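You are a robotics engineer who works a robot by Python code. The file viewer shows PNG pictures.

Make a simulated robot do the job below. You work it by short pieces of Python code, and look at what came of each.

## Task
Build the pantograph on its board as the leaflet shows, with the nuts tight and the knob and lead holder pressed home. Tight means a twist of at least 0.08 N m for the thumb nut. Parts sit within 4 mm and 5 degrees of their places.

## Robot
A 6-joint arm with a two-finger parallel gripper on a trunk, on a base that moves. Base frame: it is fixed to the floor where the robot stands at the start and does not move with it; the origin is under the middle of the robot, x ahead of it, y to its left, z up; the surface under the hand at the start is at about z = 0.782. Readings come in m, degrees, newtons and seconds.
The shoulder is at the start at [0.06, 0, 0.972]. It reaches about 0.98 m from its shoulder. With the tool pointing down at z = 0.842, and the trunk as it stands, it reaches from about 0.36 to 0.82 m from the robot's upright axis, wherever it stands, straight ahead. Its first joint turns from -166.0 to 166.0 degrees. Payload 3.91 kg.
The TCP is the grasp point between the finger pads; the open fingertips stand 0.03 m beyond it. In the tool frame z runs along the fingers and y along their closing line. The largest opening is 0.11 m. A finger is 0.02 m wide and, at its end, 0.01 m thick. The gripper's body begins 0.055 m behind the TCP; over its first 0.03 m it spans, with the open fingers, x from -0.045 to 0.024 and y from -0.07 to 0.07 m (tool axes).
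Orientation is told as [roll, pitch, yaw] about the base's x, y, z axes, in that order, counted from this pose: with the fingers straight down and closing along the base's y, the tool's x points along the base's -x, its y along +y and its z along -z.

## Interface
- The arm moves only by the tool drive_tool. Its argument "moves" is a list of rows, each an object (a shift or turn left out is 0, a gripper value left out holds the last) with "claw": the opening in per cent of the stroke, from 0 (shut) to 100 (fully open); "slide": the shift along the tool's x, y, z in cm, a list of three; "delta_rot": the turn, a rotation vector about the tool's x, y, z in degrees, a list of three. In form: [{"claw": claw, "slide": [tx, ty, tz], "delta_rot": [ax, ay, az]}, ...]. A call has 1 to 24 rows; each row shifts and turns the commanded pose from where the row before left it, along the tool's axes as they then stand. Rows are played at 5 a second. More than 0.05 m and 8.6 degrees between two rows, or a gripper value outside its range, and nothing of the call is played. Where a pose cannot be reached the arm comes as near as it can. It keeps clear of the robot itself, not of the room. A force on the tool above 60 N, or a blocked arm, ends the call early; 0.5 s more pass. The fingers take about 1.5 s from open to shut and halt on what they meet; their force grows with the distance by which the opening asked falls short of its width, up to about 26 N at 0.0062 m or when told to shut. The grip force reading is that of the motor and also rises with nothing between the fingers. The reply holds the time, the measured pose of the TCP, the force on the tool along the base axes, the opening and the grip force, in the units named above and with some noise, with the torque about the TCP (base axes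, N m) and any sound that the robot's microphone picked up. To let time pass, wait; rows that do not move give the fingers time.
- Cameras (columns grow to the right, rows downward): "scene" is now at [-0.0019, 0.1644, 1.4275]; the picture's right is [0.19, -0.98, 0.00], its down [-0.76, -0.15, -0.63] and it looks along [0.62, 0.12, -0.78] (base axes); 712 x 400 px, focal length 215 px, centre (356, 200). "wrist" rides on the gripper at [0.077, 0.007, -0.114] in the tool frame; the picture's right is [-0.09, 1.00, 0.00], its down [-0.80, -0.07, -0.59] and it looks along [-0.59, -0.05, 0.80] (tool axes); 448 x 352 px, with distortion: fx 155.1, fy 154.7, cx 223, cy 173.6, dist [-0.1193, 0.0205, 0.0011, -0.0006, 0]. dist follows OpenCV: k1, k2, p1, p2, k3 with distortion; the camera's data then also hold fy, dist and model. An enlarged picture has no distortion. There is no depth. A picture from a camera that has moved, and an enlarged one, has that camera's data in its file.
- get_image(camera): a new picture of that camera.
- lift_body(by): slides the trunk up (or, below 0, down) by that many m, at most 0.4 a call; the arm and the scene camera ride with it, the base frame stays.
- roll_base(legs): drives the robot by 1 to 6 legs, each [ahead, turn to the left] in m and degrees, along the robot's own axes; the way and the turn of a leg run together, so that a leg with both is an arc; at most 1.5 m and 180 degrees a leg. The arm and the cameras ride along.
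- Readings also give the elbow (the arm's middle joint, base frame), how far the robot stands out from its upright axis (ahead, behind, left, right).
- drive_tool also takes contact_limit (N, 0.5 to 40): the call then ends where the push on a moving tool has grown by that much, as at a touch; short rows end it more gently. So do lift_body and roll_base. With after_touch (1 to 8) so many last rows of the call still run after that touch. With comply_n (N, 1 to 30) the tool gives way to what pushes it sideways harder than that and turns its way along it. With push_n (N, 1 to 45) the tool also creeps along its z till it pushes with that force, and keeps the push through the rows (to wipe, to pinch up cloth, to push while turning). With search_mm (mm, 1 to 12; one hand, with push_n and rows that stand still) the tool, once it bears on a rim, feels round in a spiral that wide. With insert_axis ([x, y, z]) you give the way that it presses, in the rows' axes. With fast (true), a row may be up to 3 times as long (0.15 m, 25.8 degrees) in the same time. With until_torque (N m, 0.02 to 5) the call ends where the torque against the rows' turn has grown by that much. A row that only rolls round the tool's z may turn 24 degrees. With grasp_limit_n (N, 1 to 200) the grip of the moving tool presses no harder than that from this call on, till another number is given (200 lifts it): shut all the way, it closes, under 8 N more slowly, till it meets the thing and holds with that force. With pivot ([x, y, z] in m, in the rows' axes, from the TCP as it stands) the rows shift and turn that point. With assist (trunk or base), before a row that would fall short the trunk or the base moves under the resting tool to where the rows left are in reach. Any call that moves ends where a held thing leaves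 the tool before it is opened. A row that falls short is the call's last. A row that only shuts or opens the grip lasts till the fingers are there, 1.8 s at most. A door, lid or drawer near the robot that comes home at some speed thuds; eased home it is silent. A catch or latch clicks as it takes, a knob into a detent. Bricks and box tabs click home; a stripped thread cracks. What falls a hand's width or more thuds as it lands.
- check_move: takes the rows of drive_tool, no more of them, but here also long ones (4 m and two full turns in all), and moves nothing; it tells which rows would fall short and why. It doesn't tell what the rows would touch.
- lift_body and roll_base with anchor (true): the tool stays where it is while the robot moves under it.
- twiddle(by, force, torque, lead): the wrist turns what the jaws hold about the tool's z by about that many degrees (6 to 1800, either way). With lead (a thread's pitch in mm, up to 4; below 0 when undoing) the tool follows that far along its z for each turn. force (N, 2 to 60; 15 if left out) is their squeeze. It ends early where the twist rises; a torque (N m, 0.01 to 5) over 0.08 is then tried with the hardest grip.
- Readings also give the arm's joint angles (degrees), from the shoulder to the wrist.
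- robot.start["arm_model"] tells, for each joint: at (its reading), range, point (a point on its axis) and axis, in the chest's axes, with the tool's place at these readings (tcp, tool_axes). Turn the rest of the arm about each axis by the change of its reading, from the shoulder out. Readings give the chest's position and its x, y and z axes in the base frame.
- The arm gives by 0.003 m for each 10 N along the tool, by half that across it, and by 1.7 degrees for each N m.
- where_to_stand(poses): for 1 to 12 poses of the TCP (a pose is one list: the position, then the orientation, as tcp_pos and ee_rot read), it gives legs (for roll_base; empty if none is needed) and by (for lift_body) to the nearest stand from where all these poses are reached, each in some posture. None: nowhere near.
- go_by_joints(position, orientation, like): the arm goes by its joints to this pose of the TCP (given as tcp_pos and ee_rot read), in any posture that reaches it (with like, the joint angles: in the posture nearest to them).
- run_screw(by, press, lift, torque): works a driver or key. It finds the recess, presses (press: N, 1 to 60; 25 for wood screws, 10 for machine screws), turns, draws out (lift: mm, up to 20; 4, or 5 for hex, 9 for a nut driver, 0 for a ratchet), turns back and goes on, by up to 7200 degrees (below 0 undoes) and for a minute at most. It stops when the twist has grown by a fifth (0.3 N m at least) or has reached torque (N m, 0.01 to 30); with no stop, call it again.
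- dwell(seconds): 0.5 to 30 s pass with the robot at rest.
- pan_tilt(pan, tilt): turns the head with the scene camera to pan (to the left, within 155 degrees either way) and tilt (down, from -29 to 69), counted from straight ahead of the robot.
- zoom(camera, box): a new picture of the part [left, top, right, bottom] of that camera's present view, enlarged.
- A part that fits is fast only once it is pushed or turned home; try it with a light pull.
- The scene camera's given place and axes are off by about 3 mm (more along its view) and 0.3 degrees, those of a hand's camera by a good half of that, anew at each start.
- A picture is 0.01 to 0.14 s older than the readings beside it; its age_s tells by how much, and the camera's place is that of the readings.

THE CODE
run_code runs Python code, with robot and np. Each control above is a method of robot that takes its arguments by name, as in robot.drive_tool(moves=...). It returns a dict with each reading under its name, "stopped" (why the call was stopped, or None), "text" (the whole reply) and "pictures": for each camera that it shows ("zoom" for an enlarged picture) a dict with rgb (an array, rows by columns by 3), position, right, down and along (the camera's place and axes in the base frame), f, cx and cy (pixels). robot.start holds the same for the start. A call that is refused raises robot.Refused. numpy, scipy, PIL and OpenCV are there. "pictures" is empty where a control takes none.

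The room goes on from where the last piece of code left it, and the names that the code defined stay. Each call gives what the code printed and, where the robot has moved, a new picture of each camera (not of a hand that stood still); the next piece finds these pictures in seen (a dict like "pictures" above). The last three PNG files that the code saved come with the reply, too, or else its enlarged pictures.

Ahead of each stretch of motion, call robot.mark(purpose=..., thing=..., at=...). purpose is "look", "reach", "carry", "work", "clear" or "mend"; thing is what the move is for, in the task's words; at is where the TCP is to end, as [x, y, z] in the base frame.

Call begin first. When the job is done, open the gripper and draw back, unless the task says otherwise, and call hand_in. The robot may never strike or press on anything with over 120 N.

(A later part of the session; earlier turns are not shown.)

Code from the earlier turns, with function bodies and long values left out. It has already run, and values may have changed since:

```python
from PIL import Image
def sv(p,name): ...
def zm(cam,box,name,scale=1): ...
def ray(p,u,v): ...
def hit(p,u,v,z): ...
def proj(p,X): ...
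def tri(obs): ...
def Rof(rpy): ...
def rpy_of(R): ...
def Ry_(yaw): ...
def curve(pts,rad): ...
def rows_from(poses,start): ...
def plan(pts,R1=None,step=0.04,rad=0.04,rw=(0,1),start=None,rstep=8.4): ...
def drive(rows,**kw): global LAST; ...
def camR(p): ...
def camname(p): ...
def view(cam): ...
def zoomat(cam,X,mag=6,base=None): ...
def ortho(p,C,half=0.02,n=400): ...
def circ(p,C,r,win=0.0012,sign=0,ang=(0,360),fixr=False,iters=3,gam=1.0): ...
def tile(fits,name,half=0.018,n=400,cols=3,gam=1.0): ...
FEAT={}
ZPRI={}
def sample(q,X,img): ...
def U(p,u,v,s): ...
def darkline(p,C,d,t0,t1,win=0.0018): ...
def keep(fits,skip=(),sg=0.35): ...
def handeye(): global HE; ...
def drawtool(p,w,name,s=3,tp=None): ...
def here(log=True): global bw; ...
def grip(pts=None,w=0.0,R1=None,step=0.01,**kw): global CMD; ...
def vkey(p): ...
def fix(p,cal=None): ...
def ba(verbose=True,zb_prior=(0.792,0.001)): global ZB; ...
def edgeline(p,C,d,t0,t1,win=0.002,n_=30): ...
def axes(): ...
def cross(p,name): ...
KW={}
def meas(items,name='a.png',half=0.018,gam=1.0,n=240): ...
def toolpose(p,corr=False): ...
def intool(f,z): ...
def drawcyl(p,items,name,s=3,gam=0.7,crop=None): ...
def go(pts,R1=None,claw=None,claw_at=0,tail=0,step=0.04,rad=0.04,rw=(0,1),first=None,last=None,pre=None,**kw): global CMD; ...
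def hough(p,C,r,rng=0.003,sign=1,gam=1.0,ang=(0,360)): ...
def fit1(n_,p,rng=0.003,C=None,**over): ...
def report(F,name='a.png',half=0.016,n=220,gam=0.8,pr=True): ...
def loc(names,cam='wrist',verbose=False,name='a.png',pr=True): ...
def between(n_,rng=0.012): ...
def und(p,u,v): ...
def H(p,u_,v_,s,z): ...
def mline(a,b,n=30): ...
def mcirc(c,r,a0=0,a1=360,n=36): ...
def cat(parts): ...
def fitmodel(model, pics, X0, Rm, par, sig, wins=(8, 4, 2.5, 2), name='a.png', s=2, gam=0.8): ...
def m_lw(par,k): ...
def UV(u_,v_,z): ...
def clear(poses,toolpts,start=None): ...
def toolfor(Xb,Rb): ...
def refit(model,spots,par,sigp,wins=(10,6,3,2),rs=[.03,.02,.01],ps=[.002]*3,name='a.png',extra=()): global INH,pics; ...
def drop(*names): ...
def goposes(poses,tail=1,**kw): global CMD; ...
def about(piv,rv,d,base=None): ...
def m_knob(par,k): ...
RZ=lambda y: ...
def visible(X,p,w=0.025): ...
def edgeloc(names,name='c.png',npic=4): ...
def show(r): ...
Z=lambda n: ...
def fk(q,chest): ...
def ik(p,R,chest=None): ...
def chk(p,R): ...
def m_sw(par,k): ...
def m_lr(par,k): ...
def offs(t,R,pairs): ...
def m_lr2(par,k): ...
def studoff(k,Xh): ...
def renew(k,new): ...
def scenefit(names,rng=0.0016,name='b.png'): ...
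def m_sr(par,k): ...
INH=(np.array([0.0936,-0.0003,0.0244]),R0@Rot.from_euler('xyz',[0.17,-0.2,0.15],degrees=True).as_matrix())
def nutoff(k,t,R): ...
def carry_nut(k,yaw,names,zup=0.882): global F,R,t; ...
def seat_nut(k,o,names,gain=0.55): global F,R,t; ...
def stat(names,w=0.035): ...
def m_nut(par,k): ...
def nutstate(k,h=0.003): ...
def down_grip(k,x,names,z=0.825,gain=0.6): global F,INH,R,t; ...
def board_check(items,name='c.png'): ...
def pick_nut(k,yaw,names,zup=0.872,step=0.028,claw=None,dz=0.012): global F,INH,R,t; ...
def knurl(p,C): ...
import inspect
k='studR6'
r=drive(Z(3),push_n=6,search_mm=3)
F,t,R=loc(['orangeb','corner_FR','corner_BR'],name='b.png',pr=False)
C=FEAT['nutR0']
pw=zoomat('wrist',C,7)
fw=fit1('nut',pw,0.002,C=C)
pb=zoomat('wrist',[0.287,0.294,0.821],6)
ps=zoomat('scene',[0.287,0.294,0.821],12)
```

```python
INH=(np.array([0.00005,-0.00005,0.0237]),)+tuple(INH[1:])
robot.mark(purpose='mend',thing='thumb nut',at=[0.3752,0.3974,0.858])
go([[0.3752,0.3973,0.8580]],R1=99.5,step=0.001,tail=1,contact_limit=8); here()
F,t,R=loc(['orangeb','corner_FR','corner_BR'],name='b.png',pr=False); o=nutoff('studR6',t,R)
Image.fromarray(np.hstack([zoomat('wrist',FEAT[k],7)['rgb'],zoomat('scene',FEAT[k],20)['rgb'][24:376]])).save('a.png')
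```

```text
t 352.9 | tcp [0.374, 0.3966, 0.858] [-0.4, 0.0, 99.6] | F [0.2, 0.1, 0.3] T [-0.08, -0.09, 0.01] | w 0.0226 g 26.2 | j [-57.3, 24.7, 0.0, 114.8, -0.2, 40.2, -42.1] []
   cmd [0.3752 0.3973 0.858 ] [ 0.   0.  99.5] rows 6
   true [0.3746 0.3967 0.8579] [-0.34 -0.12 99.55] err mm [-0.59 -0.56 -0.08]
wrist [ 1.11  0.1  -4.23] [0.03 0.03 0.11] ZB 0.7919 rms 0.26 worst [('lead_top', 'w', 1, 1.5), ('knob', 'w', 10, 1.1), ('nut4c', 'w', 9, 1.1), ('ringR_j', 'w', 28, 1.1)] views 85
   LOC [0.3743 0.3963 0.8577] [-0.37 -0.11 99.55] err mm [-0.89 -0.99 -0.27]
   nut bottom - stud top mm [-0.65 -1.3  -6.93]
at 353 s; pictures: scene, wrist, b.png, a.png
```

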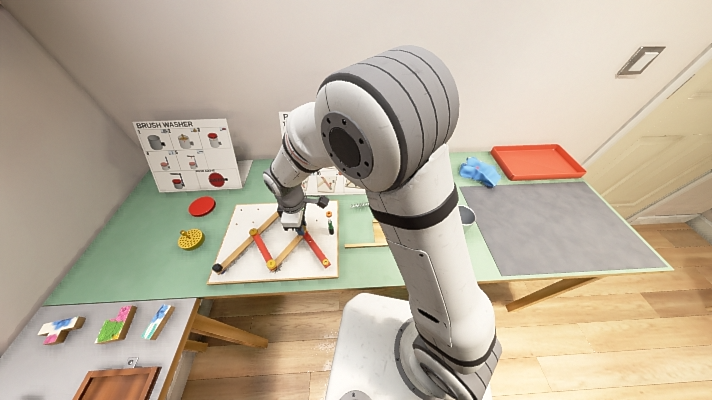

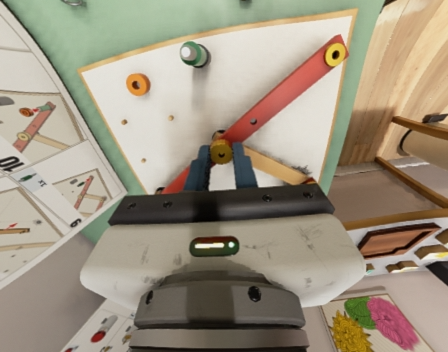

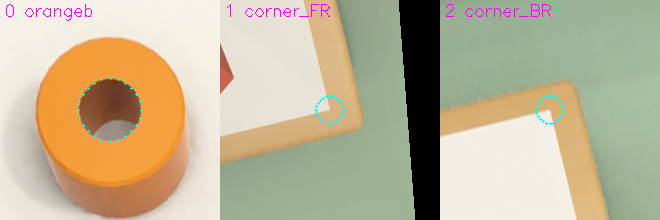

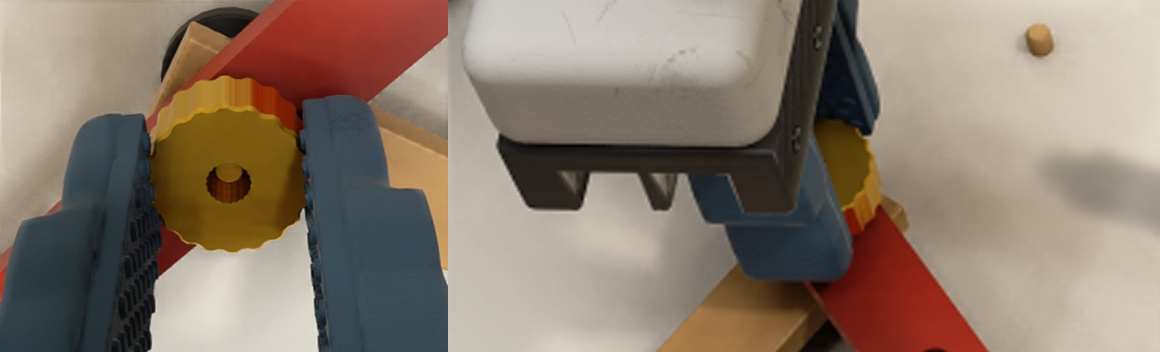

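```python
robot.mark(purpose='work',thing='thumb nut',at=[0.375,0.397,0.855])
LAST=r=robot.twiddle(by=1500,force=15,torque=0.14,lead=1); show(r); print(r['text']); here()
```

```text
t 396.8 | tcp [0.3739, 0.3977, 0.8525] [-0.3, 0.1, -37.5] | F [-0.5, -0.7, 0.6] T [0.0, 0.02, 0.01] | w 0.0354 g 0.0 | j [-57.2, 25.4, 0.0, 114.5, 0.0, 40.4, 94.7] ['mean force: [0.35, -0.09, 0.34]', 'fingers rolled: 1067.0', 'strokes: 8', 'stopped: the twist at the wrist rose to the torque asked for']
time_s: 396.8
tcp_pos: [0.3739, 0.3977, 0.8525]
ee_rot: [-0.3, 0.1, -37.5]
contact_force: [-0.5, -0.7, 0.6]
mean force: [0.35, -0.09, 0.34]
ft_torque: [0.0, 0.02, 0.01]
width: 0.0354
grasp_force: 0.0
joint angles: [-57.2, 25.4, 0.0, 114.5, 0.0, 40.4, 94.7]
elbow: [0.2311, 0.1718, 1.316]
trunk travel left (down, up): [-0.397, 0.213]
robot x, y, heading: [0.0586, 0.0001, 0.3]
stands out: [0.373, 0.26, 0.475, 0.263]
chest position: [0.0576, 0.0008, 0.972]
chest axes: [[1.0, 0.0, -0.0001], [0.0, 1.0, -0.0001], [0.0001, 0.0001, 1.0]]
head pan, tilt: [10.8, 51.1]
stops so far: 1
fingers rolled: 1067.0
strokes: 8
stopped: the twist at the wrist rose to the torque asked for
   true [0.3744 0.3958 0.8541] [ -0.33   0.01 -37.49] err mm [-0.8  -1.49 -3.85]
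at 397 s; pictures: scene, wrist
```

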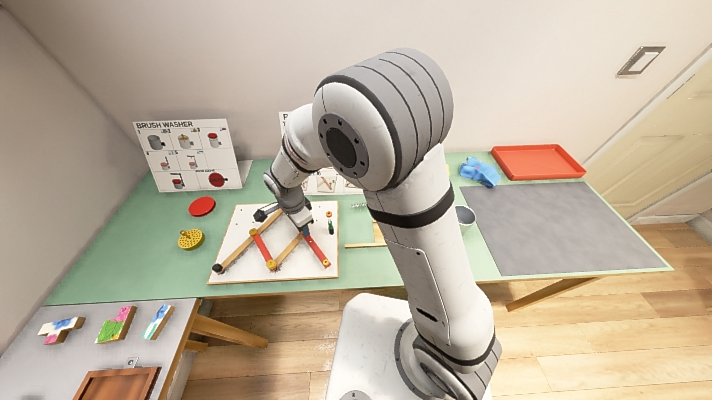

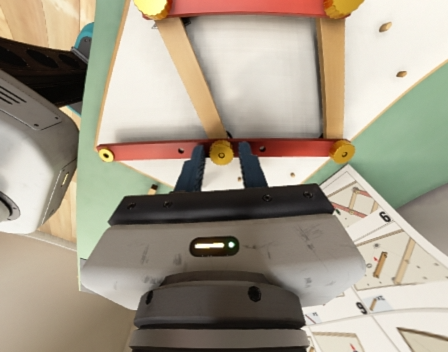

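```python
print(stat(['corner_FR','corner_BR','corner_BL','pg2','pg3','knobtop']))
nutstate('studR6',0.0012)
pb=zoomat('wrist',[0.287,0.294,0.821],6); ps=zoomat('scene',[0.287,0.294,0.821],12)
Image.fromarray(np.hstack([pb['rgb'],ps['rgb'][24:376]])).save('b.png')
Lp2=zoomat('scene',[0.4004,0.3105,0.835],9); Image.fromarray(Lp2['rgb']).resize((1424,800),Image.LANCZOS).save('c.png')
```

```text
['corner_FR', 'pg2', 'pg3']
   nut top [0.3747 0.3953 0.8313] 3.38 [0.3734 0.3974 0.8313] 0.14 tri [0.3729 0.3965 0.8337] [0.7, 0.7]
at 397 s; pictures: a.png, b.png, c.png
```

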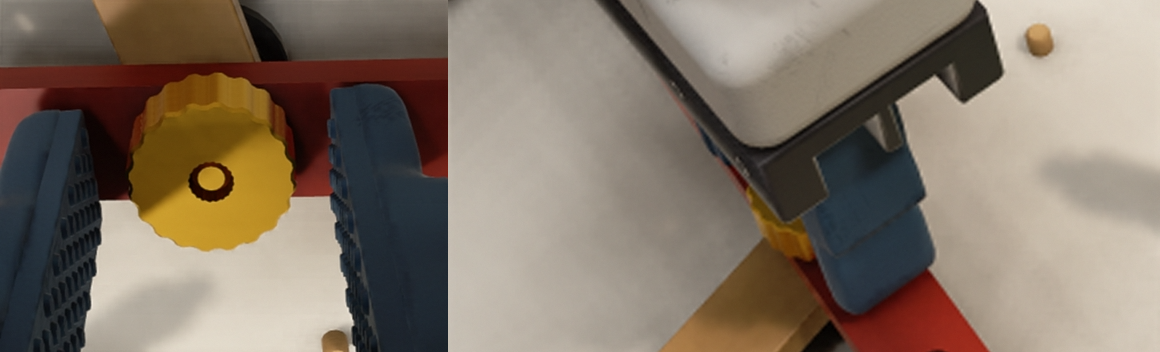

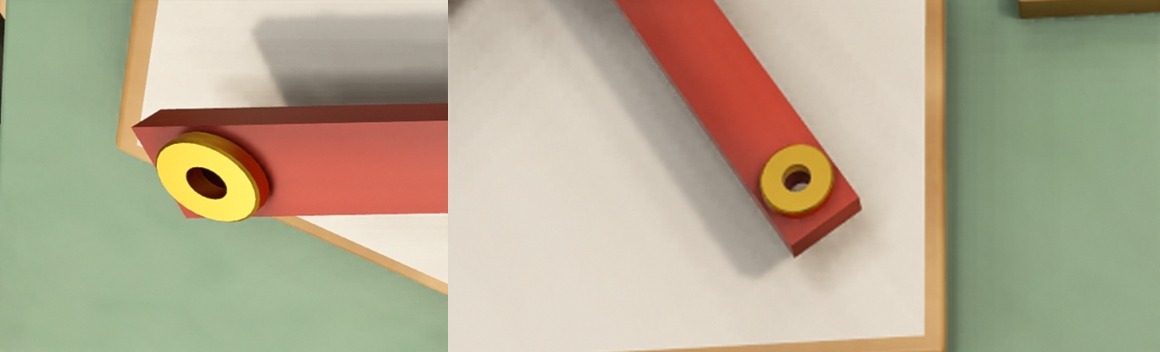

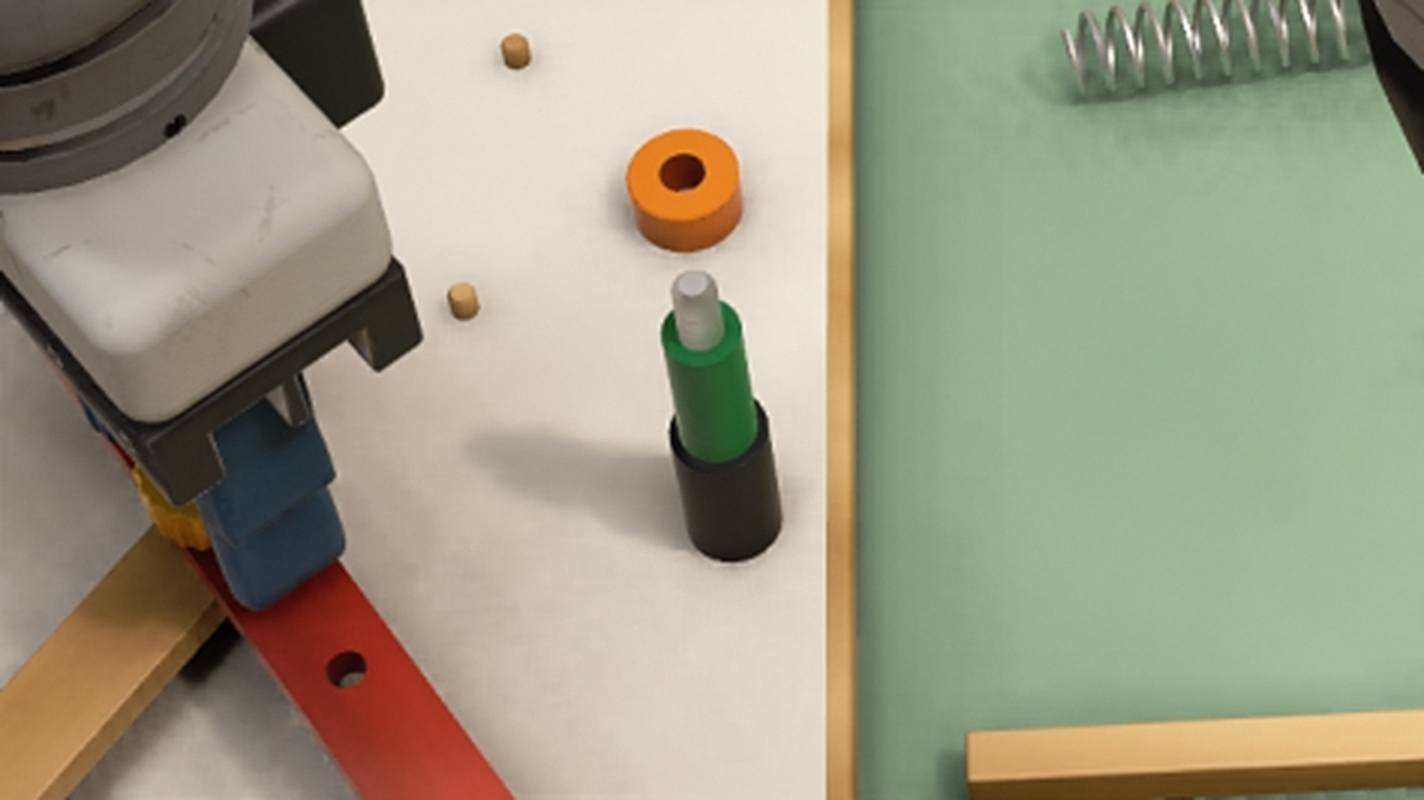

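```python
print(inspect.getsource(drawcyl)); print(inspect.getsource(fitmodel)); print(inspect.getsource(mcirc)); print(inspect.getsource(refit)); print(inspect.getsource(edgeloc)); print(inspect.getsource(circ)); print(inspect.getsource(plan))
L=FEAT['lead_top']
cyl=[(np.r_[L[:2],0.8716],0.0025,(255,0,0)),(np.r_[L[:2],0.8696],0.004,(255,0,255)),(np.r_[L[:2],0.8566],0.004,(255,0,0)),(np.r_[L[:2],0.8566],0.007,(255,255,0)),(np.r_[L[:2],0.825],0.007,(255,255,0)),(np.r_[L[:2],0.825],0.0095,(0,255,255)),(np.r_[L[:2],0.7919],0.0095,(0,255,255))]
drawcyl(Lp2,cyl,'c.png',4,(300,120,420,290))
```

```text
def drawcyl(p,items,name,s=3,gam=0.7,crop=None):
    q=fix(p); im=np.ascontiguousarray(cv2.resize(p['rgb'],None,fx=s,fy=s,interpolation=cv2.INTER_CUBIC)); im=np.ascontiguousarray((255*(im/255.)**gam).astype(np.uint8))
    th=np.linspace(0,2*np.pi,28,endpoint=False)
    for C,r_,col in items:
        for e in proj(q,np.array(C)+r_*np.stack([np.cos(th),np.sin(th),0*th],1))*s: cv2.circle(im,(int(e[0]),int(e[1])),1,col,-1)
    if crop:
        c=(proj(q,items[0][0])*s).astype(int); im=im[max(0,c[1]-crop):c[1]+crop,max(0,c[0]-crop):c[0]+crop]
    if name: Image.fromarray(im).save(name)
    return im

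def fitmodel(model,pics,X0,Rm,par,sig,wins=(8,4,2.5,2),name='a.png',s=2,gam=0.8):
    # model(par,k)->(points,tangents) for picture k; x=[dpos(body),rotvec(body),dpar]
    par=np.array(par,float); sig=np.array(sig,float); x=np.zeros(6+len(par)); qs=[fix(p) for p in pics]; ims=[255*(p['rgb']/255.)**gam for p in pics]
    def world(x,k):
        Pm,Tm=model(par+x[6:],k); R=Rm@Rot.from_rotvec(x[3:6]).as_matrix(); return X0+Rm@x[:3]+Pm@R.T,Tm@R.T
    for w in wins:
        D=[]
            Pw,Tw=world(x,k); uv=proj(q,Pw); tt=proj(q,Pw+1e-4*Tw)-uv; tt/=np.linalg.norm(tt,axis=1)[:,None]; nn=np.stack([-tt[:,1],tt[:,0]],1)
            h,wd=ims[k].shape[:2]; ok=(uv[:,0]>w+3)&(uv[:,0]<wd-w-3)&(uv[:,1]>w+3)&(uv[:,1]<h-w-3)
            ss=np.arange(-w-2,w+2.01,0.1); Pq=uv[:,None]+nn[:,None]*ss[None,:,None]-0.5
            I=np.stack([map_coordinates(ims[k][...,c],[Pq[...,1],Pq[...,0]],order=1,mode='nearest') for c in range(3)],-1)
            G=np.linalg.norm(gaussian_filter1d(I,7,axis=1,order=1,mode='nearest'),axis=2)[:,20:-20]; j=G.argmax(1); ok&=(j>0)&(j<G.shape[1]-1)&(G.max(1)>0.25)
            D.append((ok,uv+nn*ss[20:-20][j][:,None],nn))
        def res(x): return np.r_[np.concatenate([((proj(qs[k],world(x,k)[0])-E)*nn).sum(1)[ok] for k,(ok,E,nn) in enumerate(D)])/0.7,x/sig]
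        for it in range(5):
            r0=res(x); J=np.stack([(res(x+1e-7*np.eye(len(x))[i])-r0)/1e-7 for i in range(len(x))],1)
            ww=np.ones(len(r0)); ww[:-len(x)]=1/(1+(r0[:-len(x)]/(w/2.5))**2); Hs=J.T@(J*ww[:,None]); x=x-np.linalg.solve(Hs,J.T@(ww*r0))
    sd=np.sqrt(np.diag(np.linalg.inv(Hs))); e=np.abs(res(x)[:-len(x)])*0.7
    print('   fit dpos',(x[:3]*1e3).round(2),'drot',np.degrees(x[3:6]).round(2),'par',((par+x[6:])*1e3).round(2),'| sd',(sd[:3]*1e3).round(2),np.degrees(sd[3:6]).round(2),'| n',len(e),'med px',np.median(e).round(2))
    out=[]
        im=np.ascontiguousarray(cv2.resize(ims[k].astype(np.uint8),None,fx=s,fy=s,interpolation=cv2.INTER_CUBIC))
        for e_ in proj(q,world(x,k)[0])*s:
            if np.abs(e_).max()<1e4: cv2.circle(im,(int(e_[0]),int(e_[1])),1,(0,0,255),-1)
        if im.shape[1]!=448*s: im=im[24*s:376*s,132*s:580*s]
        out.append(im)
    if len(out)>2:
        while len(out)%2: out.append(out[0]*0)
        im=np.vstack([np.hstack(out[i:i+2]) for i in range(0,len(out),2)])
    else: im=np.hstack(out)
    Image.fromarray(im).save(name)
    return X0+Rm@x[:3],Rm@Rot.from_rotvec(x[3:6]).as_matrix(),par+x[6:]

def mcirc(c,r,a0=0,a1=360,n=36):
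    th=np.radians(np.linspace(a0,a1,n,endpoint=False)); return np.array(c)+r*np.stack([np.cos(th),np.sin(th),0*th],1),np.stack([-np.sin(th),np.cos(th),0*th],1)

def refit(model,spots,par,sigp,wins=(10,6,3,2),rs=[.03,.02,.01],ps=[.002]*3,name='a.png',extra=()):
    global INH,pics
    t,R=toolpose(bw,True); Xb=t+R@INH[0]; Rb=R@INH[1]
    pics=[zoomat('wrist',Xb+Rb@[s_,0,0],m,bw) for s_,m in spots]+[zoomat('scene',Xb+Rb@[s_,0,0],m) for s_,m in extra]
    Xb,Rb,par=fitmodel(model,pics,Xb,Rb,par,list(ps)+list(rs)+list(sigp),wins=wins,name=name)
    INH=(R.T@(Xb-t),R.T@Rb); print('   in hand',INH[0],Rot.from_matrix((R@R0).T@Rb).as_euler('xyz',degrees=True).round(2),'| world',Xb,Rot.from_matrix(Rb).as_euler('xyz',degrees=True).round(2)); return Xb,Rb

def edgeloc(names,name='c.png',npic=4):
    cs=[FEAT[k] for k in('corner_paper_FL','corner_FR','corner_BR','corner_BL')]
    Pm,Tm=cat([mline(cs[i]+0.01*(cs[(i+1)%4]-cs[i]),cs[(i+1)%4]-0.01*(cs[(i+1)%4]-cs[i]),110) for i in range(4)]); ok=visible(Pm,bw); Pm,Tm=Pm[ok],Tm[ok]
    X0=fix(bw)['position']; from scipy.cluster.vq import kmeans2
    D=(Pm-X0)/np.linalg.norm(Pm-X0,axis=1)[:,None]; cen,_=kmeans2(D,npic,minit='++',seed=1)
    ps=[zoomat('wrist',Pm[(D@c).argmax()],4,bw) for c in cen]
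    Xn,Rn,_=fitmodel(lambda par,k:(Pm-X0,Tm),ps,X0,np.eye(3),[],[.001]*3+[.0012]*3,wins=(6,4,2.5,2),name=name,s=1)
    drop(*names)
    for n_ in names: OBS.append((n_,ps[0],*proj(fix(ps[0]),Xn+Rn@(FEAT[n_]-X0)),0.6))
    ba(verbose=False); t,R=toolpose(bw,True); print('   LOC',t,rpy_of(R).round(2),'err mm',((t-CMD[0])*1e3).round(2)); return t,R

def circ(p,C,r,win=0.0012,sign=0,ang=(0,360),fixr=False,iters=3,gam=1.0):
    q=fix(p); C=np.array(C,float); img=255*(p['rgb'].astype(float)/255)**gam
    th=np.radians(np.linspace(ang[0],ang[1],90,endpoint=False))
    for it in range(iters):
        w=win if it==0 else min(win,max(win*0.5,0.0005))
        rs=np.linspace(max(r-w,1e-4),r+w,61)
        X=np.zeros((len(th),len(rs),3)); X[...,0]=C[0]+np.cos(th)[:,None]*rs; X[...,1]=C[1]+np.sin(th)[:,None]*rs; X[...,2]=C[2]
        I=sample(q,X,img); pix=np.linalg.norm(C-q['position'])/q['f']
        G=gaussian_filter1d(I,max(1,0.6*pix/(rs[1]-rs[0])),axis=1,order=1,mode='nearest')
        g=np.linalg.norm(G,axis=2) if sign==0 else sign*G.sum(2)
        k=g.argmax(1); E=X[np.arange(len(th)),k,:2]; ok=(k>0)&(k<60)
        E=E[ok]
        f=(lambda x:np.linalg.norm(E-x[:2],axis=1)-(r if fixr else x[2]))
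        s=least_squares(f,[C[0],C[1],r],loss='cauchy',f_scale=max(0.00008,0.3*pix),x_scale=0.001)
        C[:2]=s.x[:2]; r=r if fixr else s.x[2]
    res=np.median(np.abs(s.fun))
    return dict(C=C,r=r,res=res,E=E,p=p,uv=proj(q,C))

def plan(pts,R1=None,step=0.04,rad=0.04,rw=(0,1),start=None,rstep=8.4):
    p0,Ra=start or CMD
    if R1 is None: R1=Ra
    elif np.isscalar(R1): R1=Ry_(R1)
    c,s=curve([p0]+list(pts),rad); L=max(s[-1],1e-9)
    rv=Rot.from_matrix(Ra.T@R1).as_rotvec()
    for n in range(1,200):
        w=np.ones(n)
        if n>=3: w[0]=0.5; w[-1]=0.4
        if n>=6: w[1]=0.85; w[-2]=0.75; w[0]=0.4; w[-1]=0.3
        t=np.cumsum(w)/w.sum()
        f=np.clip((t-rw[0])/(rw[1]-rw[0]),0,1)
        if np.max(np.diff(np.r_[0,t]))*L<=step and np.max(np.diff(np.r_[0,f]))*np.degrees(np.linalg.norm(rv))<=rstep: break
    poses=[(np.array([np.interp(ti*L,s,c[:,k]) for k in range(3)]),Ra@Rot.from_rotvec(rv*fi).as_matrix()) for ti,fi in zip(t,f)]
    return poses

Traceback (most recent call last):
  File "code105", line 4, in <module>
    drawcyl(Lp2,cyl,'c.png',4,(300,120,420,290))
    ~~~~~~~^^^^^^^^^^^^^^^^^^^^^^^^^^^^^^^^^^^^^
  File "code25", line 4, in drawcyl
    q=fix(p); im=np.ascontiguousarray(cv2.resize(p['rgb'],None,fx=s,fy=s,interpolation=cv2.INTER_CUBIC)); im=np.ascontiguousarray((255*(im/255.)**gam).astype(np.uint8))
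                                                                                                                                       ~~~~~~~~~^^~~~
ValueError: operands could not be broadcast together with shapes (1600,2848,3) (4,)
at 397 s; pictures: none, as the robot has not moved
```

```python
Lp2=zoomat('scene',[0.4004,0.3105,0.835],16)
im=drawcyl(Lp2,cyl,None,3); Image.fromarray(im[:,700:1450]).save('c.png')
KW['bush']={'r':0.0033,'sign':1}
CMD=[np.array([0.3743,0.3966,0.8535]),Rof([-0.3,0.05,-37.5])]
t,R=edgeloc(['corner_FR','corner_BR','corner_BL','corner_paper_FL'],name='b.png')
C=np.array([0.2865,0.2945,0.8215])
fw=fit1('bush',pb,0.005,C=C); fs=fit1('bush',ps,0.005,C=C); X,e=tri([(fix(pb),*fw['uv']),(fix(ps),*fs['uv'])])
print(fw['C'],fw['r'],fw['res'],fs['C'],fs['r'],fs['res'],X,e)
report([fw,fs],'a.png')
```

```text
fit dpos [-0.14 -0.77  0.91] drot [0.01 0.01 0.03] par [] | sd [0.26 0.28 0.1 ] [0.03 0.06 0.03] | n 131 med px 0.01
wrist [ 1.12  0.08 -4.24] [0.03 0.03 0.11] ZB 0.7919 rms 0.26 worst [('lead_top', 'w', 1, 1.5), ('knob', 'w', 10, 1.1), ('nut4c', 'w', 9, 1.1), ('ringR_j', 'w', 28, 1.1)] views 86
   LOC [0.3745 0.3965 0.8533] [ -0.33   0.   -37.52] err mm [ 0.23 -0.12 -0.24]
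[0.2848 0.2926 0.8215] 0.0035539907226532328 1.598141963708266e-05 [0.286  0.2955 0.8215] 0.0035537923325772596 3.5103440068006645e-05 [0.2852 0.295  0.8237] [0.03, 0.03]
0 bush w [0.2848 0.2926 0.8215] d [0. 0.] r 3.55 res 0.016
1 bush s [0.286  0.2955 0.8215] d [0. 0.] r 3.55 res 0.035
at 397 s; pictures: c.png, b.png, a.png
```

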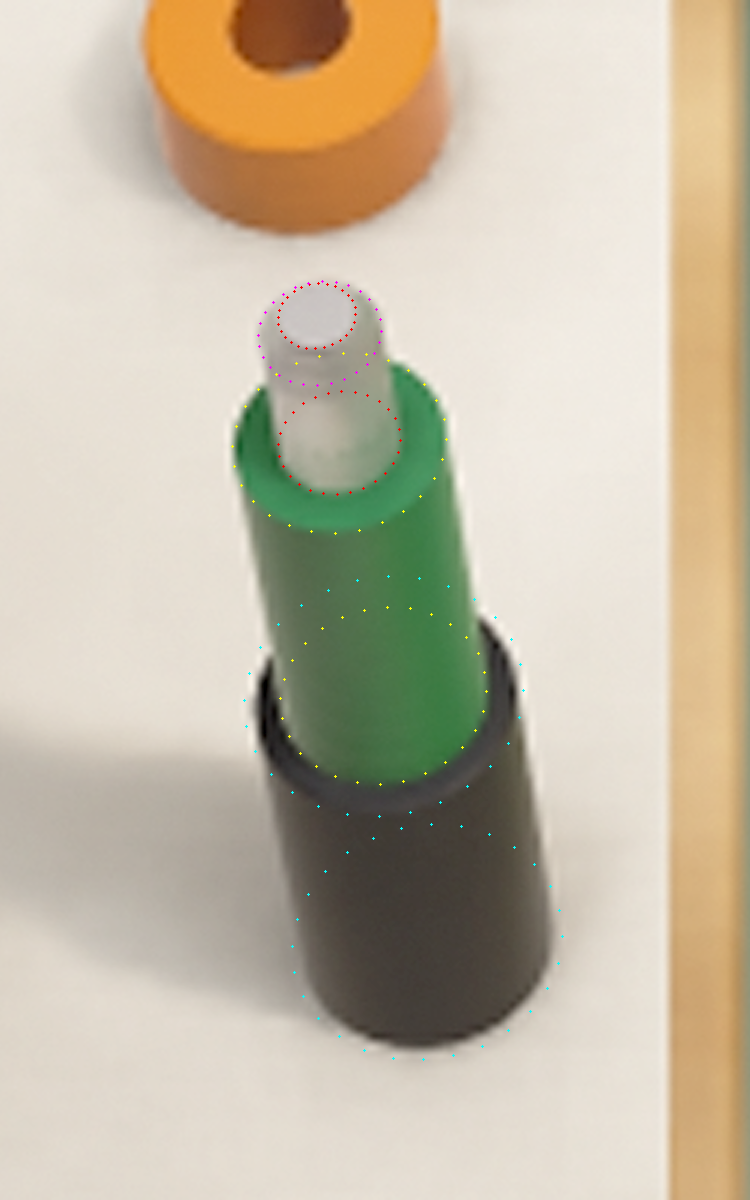

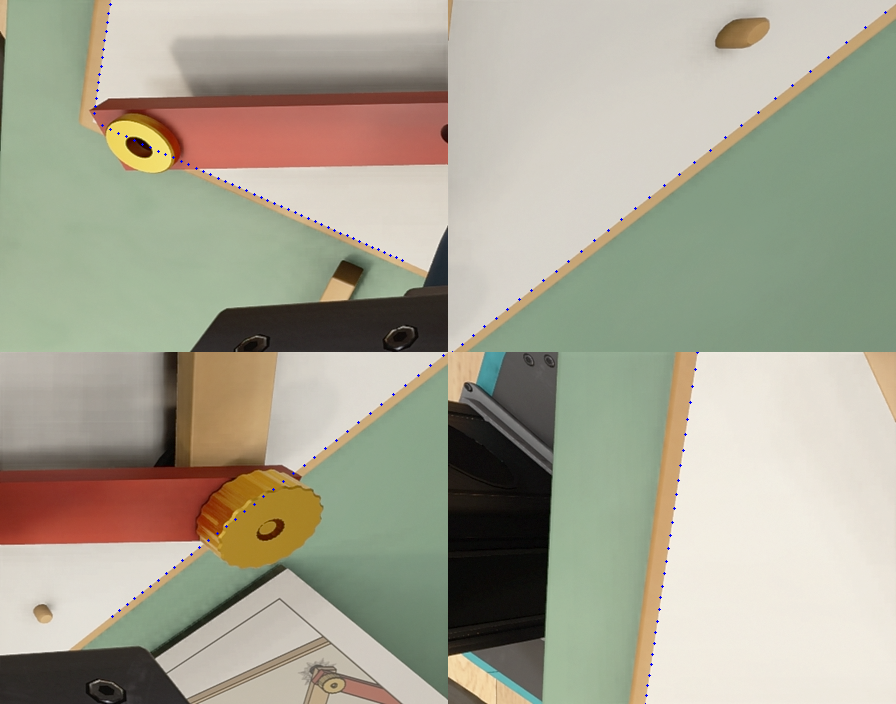

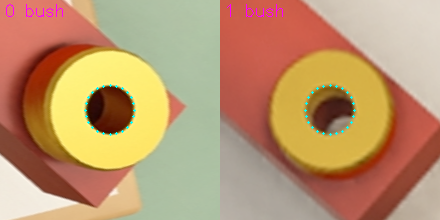

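```python
FEAT['bush']=X.copy(); keep([fw,fs])
FEAT['nutR']=np.array([0.3745,0.3962,0.8313]); 
if isinstance(ZPRI,dict): print(ZPRI)
CMD=[np.array([0.3744,0.3966,0.8534]),Rof([-0.3,0.03,-37.5])]
L=FEAT['lead_top'].copy()
# check reach of the later poses first
ps_=[(np.r_[L[:2],0.92],Ry_(-20)),(np.r_[L[:2],0.862],Ry_(-20)),(np.r_[L[:2],0.915],Ry_(-20)),(np.r_[X[:2],0.915],Ry_(-15)),(np.r_[X[:2],0.855],Ry_(-15))]
print(robot.check_move(moves=rows_from(ps_,CMD))['text'])
robot.mark(purpose='reach',thing='lead holder',at=[L[0],L[1],0.862])
go([[0.3744,0.3966,0.912],[L[0],L[1],0.925],[L[0],L[1],0.866]],R1=-18,rw=(0.15,0.75),step=0.025,rad=0.03,tail=1); here()
names=stat(['corner_FR','corner_BR','orangeb','nutT','nutA','bush','lead_top']); print(names)
F,t,R=loc(names,name='b.png')
x,f=between('lead_top',0.003)
```

```text
{'lr_x2': (0.008, 0.002), 'lr_mid': (0.008, 0.002), 'lr_x1': (0.008, 0.002), 'lr_A': (0.008, 0.002), 'sr_far': (0.008, 0.002), 'sr_near': (0.008, 0.002), 'studR': (0.0381, 0.0004), 'studT': (0.0381, 0.0004), 'studA': (0.0381, 0.0004), 'studJ': (0.0381, 0.0004), 'orangeb': (0.011, 0.0005), 'studA2': (0.0382, 0.0002), 'studJ2': (0.0382, 0.0002), 'studR2': (0.0382, 0.0002), 'studT2': (0.0382, 0.0002), 'studA3': (0.0382, 0.0002), 'studJ3': (0.0382, 0.0002), 'studR3': (0.0382, 0.0002), 'studT3': (0.0382, 0.0002), 'nutJ': (0.0394, 0.0003), 'studA4': (0.0382, 0.0002), 'studR4': (0.0382, 0.0002), 'studT4': (0.0382, 0.0002), 'nutA': (0.0394, 0.0003), 'studR5': (0.0382, 0.0002), 'studT5': (0.0382, 0.0002), 'nutT': (0.0394, 0.0003), 'studR6': (0.0382, 0.0002)}
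every row is in reach
t 399.2 | tcp [0.3996, 0.3099, 0.8656] [0.0, 0.2, -17.9] | F [0.0, -0.1, 0.5] T [-0.01, 0.02, -0.01] | w 0.0354 g 0.0 | j [-47.8, 18.4, 0.0, 123.9, 0.1, 37.8, 65.7] []
   cmd [0.4003 0.3105 0.866 ] [  0.   0. -18.] rows 11
   true [0.3991 0.3103 0.8649] [ -0.08   0.03 -17.99] err mm [-1.22 -0.19 -1.12]
['corner_FR', 'nutA', 'bush']
0 corner_FR w [0.2637 0.2596 0.7919] d [ 0.06 -0.04] r 2.0 res 0.0
1 nutA w [0.4628 0.4979 0.8313] d [0. 0.] r 3.36 res 0.049
2 bush w [0.2852 0.2951 0.8237] d [-0.  0.] r 3.55 res 0.016
wrist [ 1.13  0.09 -4.23] [0.03 0.03 0.11] ZB 0.7919 rms 0.26 worst [('lead_top', 'w', 1, 1.5), ('knob', 'w', 10, 1.1), ('nut4c', 'w', 9, 1.1), ('ringR_j', 'w', 28, 1.1)] views 87
   LOC [0.3998 0.31   0.8648] [ -0.08   0.03 -18.  ] err mm [-0.56 -0.52 -1.21]
    lead_top in tool mm [-0.23  0.65 -6.79] res 0.032
at 399 s; pictures: scene, wrist, b.png
```

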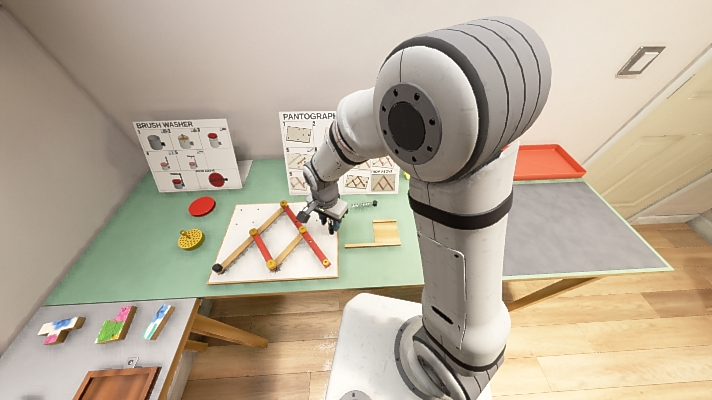

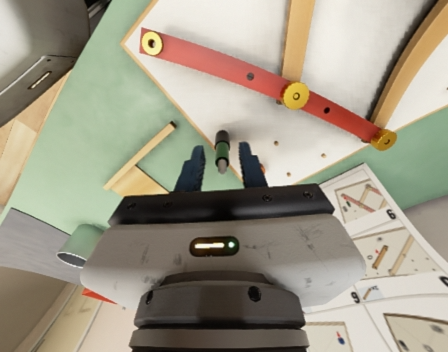

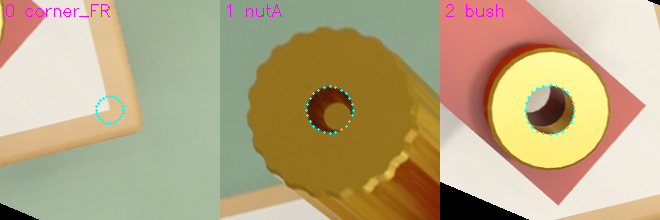

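```python
ZPRI['nutR']=(0.0394,0.0003)
f=fit1('nutR',zoomat('wrist',FEAT['nutR'],6),0.003); print(f['C'],f['res']); keep([f]); FEAT['nutR']=f['C'].copy()
fs=fit1('nutR',zoomat('scene',FEAT['nutR'],6),0.003); print(fs['C'],fs['res']); print(tri([(fix(f['p']),*f['uv']),(fix(fs['p']),*fs['uv'])]))
grip([[L[0],L[1],0.863]]); here()
F,t,R=loc(['corner_FR','nutA','bush','nutR'],name='b.png')
x,f=between('lead_top',0.003)
Image.fromarray(np.hstack([zoomat('wrist',L-[0,0,0.03],5)['rgb'],zoomat('scene',L-[0,0,0.03],10)['rgb'][24:376]])).save('a.png')
```

```text
[0.3742 0.3963 0.8313] 4.900580999973457e-05
[0.3743 0.3963 0.8313] 4.935544716526256e-05
(array([0.3741, 0.3961, 0.8318]), [0.0, 0.0])
t 400.3 | tcp [0.4002, 0.3106, 0.8627] [0.0, 0.2, -17.9] | F [-0.6, 0.0, -0.7] T [0.04, -0.03, -0.01] | w 0.0125 g 26.1 | j [-47.8, 18.7, 0.0, 123.9, 0.1, 37.4, 65.7] []
   true [0.3995 0.3091 0.8628] [ -0.03   0.04 -18.02] err mm [-0.81 -1.42 -0.23]
0 corner_FR w [0.2636 0.2596 0.7919] d [-0.02 -0.03] r 2.0 res 0.0
1 nutA w [0.4629 0.4979 0.8313] d [0.02 0.01] r 3.37 res 0.035
2 bush w [0.2851 0.295  0.8238] d [0. 0.] r 3.55 res 0.015
3 nutR w [0.3742 0.3962 0.8313] d [-0.02 -0.01] r 3.35 res 0.049
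wrist [ 1.14  0.08 -4.24] [0.03 0.03 0.11] ZB 0.7919 rms 0.26 worst [('lead_top', 'w', 1, 1.5), ('knob', 'w', 10, 1.1), ('nut4c', 'w', 9, 1.1), ('ringR_j', 'w', 28, 1.1)] views 88
   LOC [0.3998 0.3099 0.8626] [ -0.04   0.05 -18.01] err mm [-0.54 -0.56 -0.44]
    lead_top in tool mm [-0.19 -0.03 -9.03] res 0.017
at 400 s; pictures: scene, wrist, b.png, a.png
```

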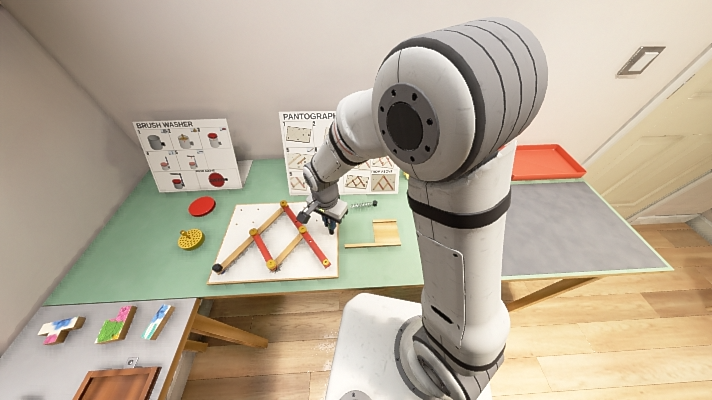

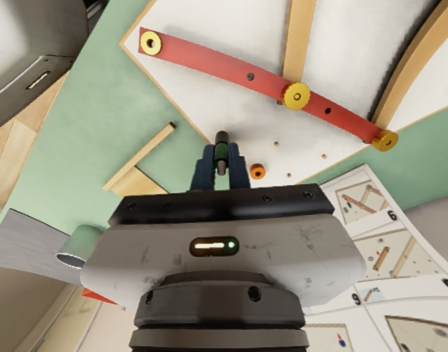

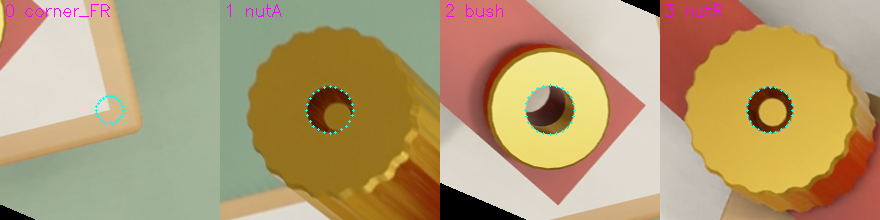

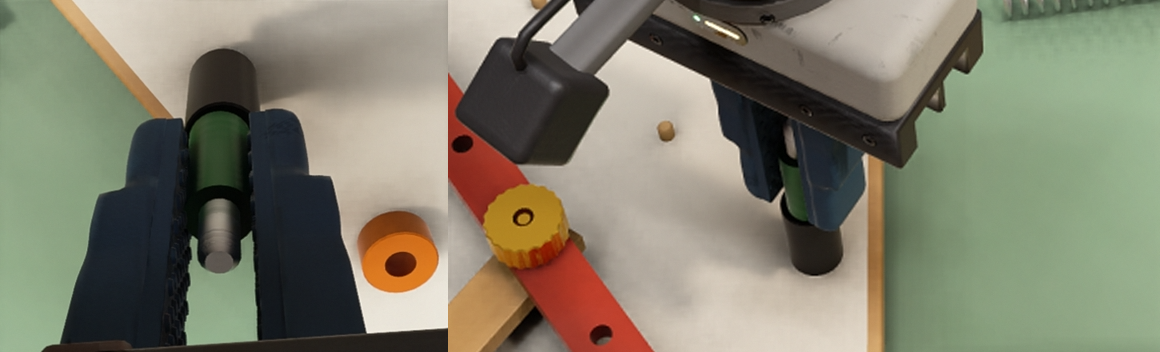

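```python
B=FEAT['bush'].copy()
robot.mark(purpose='carry',thing='lead holder',at=[B[0],B[1],0.862])
r=go([[L[0],L[1],0.880]],step=0.005,contact_limit=8)
if not r['stopped']:
    go([[L[0],L[1],0.920],[B[0],B[1],0.920],[B[0],B[1],0.902]],pre=[[L[0],L[1],0.888],[L[0],L[1],0.897]],step=0.025,rad=0.016,tail=2)
here()
F,t,R=loc(['corner_FR','nutT','nutR','bush'],name='b.png')
Image.fromarray(np.hstack([zoomat('wrist',B+[0,0,0.025],5)['rgb'],zoomat('scene',B+[0,0,0.025],10)['rgb'][24:376]])).save('a.png')
```

```text
t 401.7 | tcp [0.399, 0.3104, 0.8787] [0.0, 0.2, -17.9] | F [0.8, 0.1, -0.6] T [0.02, -0.02, 0.02] | w 0.0125 g 26.5 | j [-47.9, 16.8, 0.0, 123.1, 0.1, 40.2, 65.8] []
   cmd [0.4003 0.3105 0.88  ] [  0.   0. -18.] rows 5
t 404.2 | tcp [0.2845, 0.2957, 0.903] [0.0, 0.2, -17.9] | F [0.3, 0.4, -0.4] T [0.01, 0.03, -0.01] | w 0.0125 g 26.4 | j [-60.6, 5.0, 0.0, 135.1, 0.2, 40.0, 78.5] ['mean force: [0.15, 0.1, -0.29]']
   cmd [0.2851 0.295  0.902 ] [  0.   0. -18.] rows 12
   true [0.2845 0.2955 0.9025] [  0.04   0.03 -17.98] err mm [-0.65  0.41  0.47]
0 corner_FR w [0.2636 0.2598 0.7919] d [0.01 0.19] r 2.0 res 0.0
1 nutT w [0.2493 0.4469 0.8313] d [0. 0.] r 3.35 res 0.05
2 nutR w [0.3743 0.3963 0.8313] d [-0.    0.01] r 3.36 res 0.034
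3 bush w [0.2851 0.2951 0.8238] d [ 0.   -0.01] r 3.53 res 0.02
wrist [ 1.15  0.08 -4.24] [0.03 0.02 0.11] ZB 0.7919 rms 0.26 worst [('lead_top', 'w', 1, 1.5), ('knob', 'w', 10, 1.1), ('nut4c', 'w', 9, 1.1), ('ringR_j', 'w', 28, 1.1)] views 89
   LOC [0.2847 0.2952 0.9024] [  0.01   0.03 -17.99] err mm [-0.44  0.19  0.42]
at 404 s; pictures: scene, wrist, b.png, a.png
```

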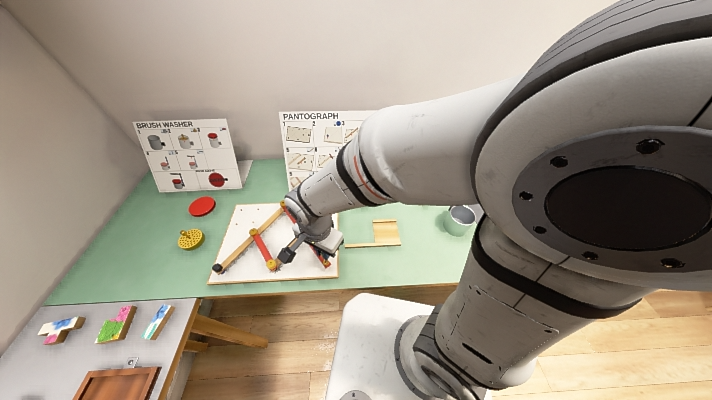

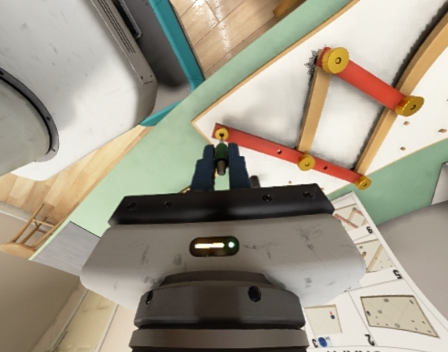

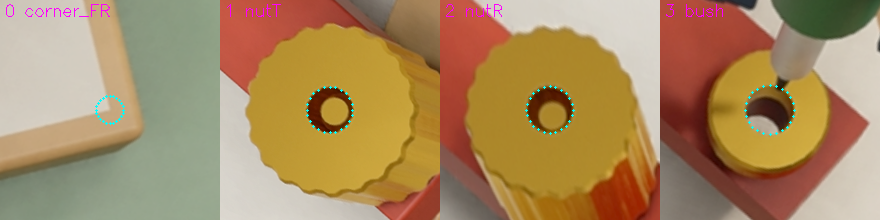

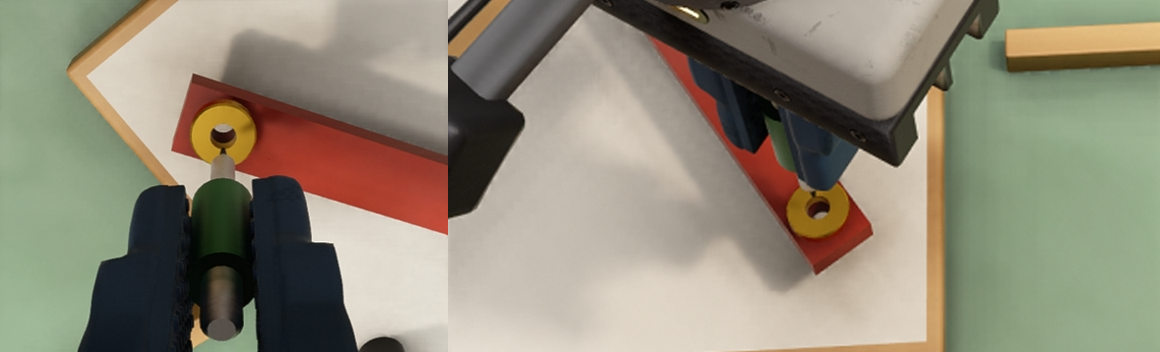

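```python
B=FEAT['bush'].copy()
pw=zoomat('wrist',B+[0,0,0.012],16); ps=zoomat('scene',B+[0,0,0.012],32)
tip0=t+R@np.array([-0.0002,0,0.0700])
items=[(tip0,0.0001,(0,255,0)),(t+R@np.array([-0.0002,0,0.060]),0.003,(0,0,255)),(t+R@np.array([-0.0002,0,0.0376]),0.007,(255,0,255)),(B,0.0035,(0,255,255))]
i1=drawcyl(pw,items,None,2); i2=drawcyl(ps,items,None,2)
print(i1.shape,i2.shape,proj(fix(pw),tip0)*2,proj(fix(ps),tip0)*2)
Image.fromarray(i1).save('a.png'); Image.fromarray(i2).save('b.png')
```

```text
(704, 896, 3) (800, 1424, 3) [445.7457 320.6762] [725.2648 417.7649]
at 404 s; pictures: a.png, b.png
```

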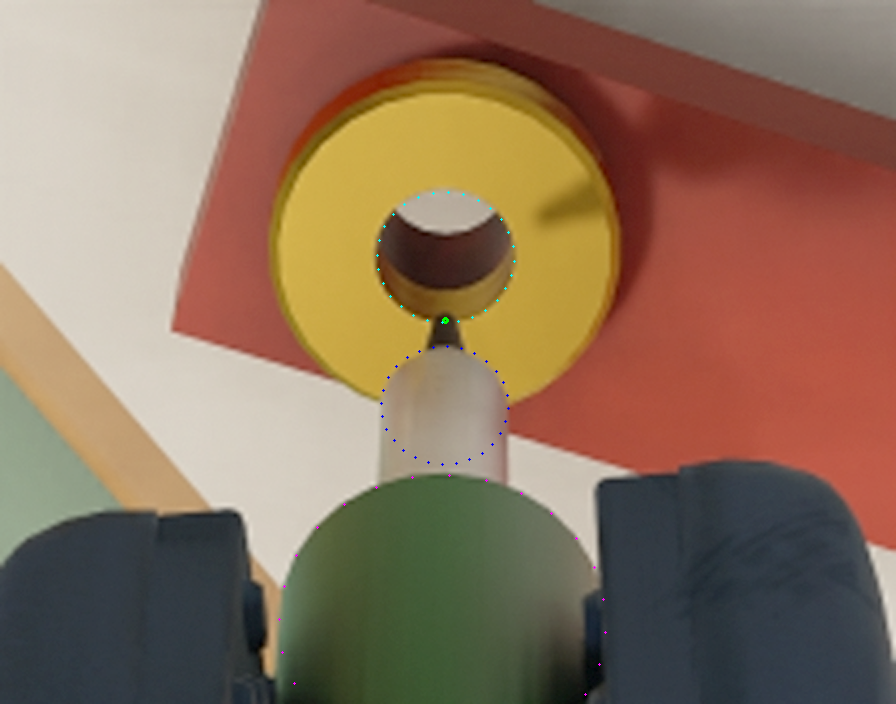

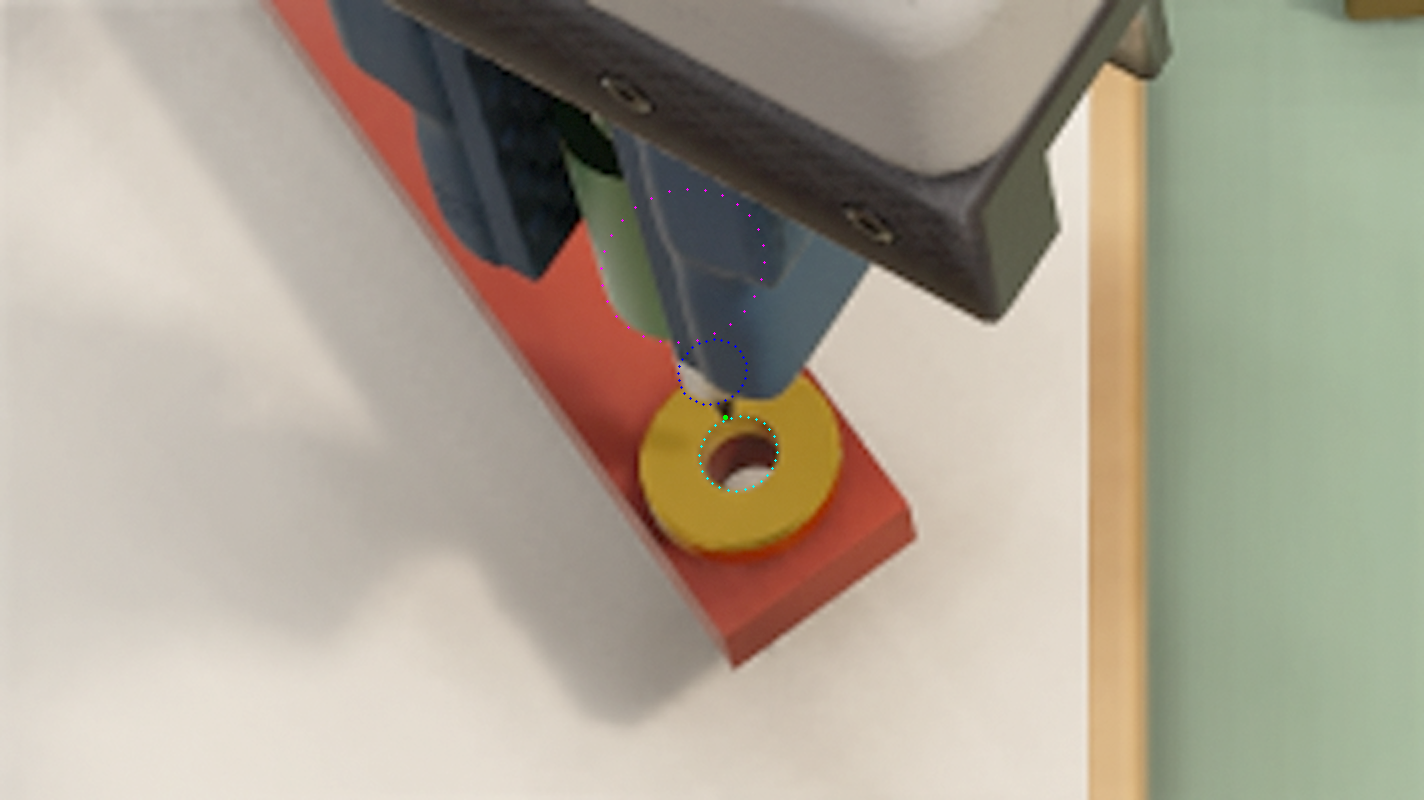

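```python
def holder(t,R):
    gb=t+R@np.array([-0.0002,0,0.0376]); tip=t+R@np.array([-0.0002,0,0.070]); print('   green bottom - bush top mm',((gb-B)*1e3).round(2),'tip over paper mm',round((tip[2]-0.7919)*1e3,2))
r=go([[0.2850,0.2949,0.8600]],pre=[[0.2850,0.2949,0.9010],[0.2850,0.2949,0.8990]],step=0.003,contact_limit=3); here()
F,t,R=loc(['corner_FR','nutT','nutR'],name='b.png'); holder(t,R)
Image.fromarray(np.hstack([zoomat('wrist',B+[0,0,0.005],7)['rgb'],zoomat('scene',B+[0,0,0.005],14)['rgb'][24:376]])).save('a.png')
```

```text
t 408.4 | tcp [0.2863, 0.2945, 0.8603] [0.0, 0.2, -17.9] | F [0.0, 0.4, 0.0] T [0.01, -0.01, 0.0] | w 0.0125 g 26.2 | j [-60.5, 10.2, 0.0, 137.4, 0.1, 32.4, 78.4] ["stopped in row 17: the force on the tool changed by as much as was asked; the commanded pose now lies on the row's line, as far along as the tool got"]
   cmd [0.285  0.2949 0.8603] [  0.   0. -18.] rows 17
   true [0.2845 0.2936 0.8619] [ -0.09   0.05 -18.01] err mm [-0.53 -1.32  1.57]
0 corner_FR w [0.2636 0.2597 0.7919] d [0.08 0.07] r 2.0 res 0.0
1 nutT w [0.2492 0.447  0.8313] d [-0.  0.] r 3.38 res 0.049
2 nutR w [0.3743 0.3963 0.8313] d [ 0.01 -0.01] r 3.39 res 0.048
wrist [ 1.17  0.08 -4.27] [0.03 0.03 0.11] ZB 0.7919 rms 0.26 worst [('lead_top', 'w', 1, 1.5), ('knob', 'w', 10, 1.1), ('nut4c', 'w', 9, 1.1), ('ringR_j', 'w', 28, 1.1)] views 90
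   LOC [0.2849 0.2945 0.8618] [ -0.09   0.04 -18.  ] err mm [-0.07 -0.4   1.5 ]
   green bottom - bush top mm [-0.06 -0.65  0.44] tip over paper mm -0.1
at 408 s; pictures: scene, wrist, b.png, a.png
```

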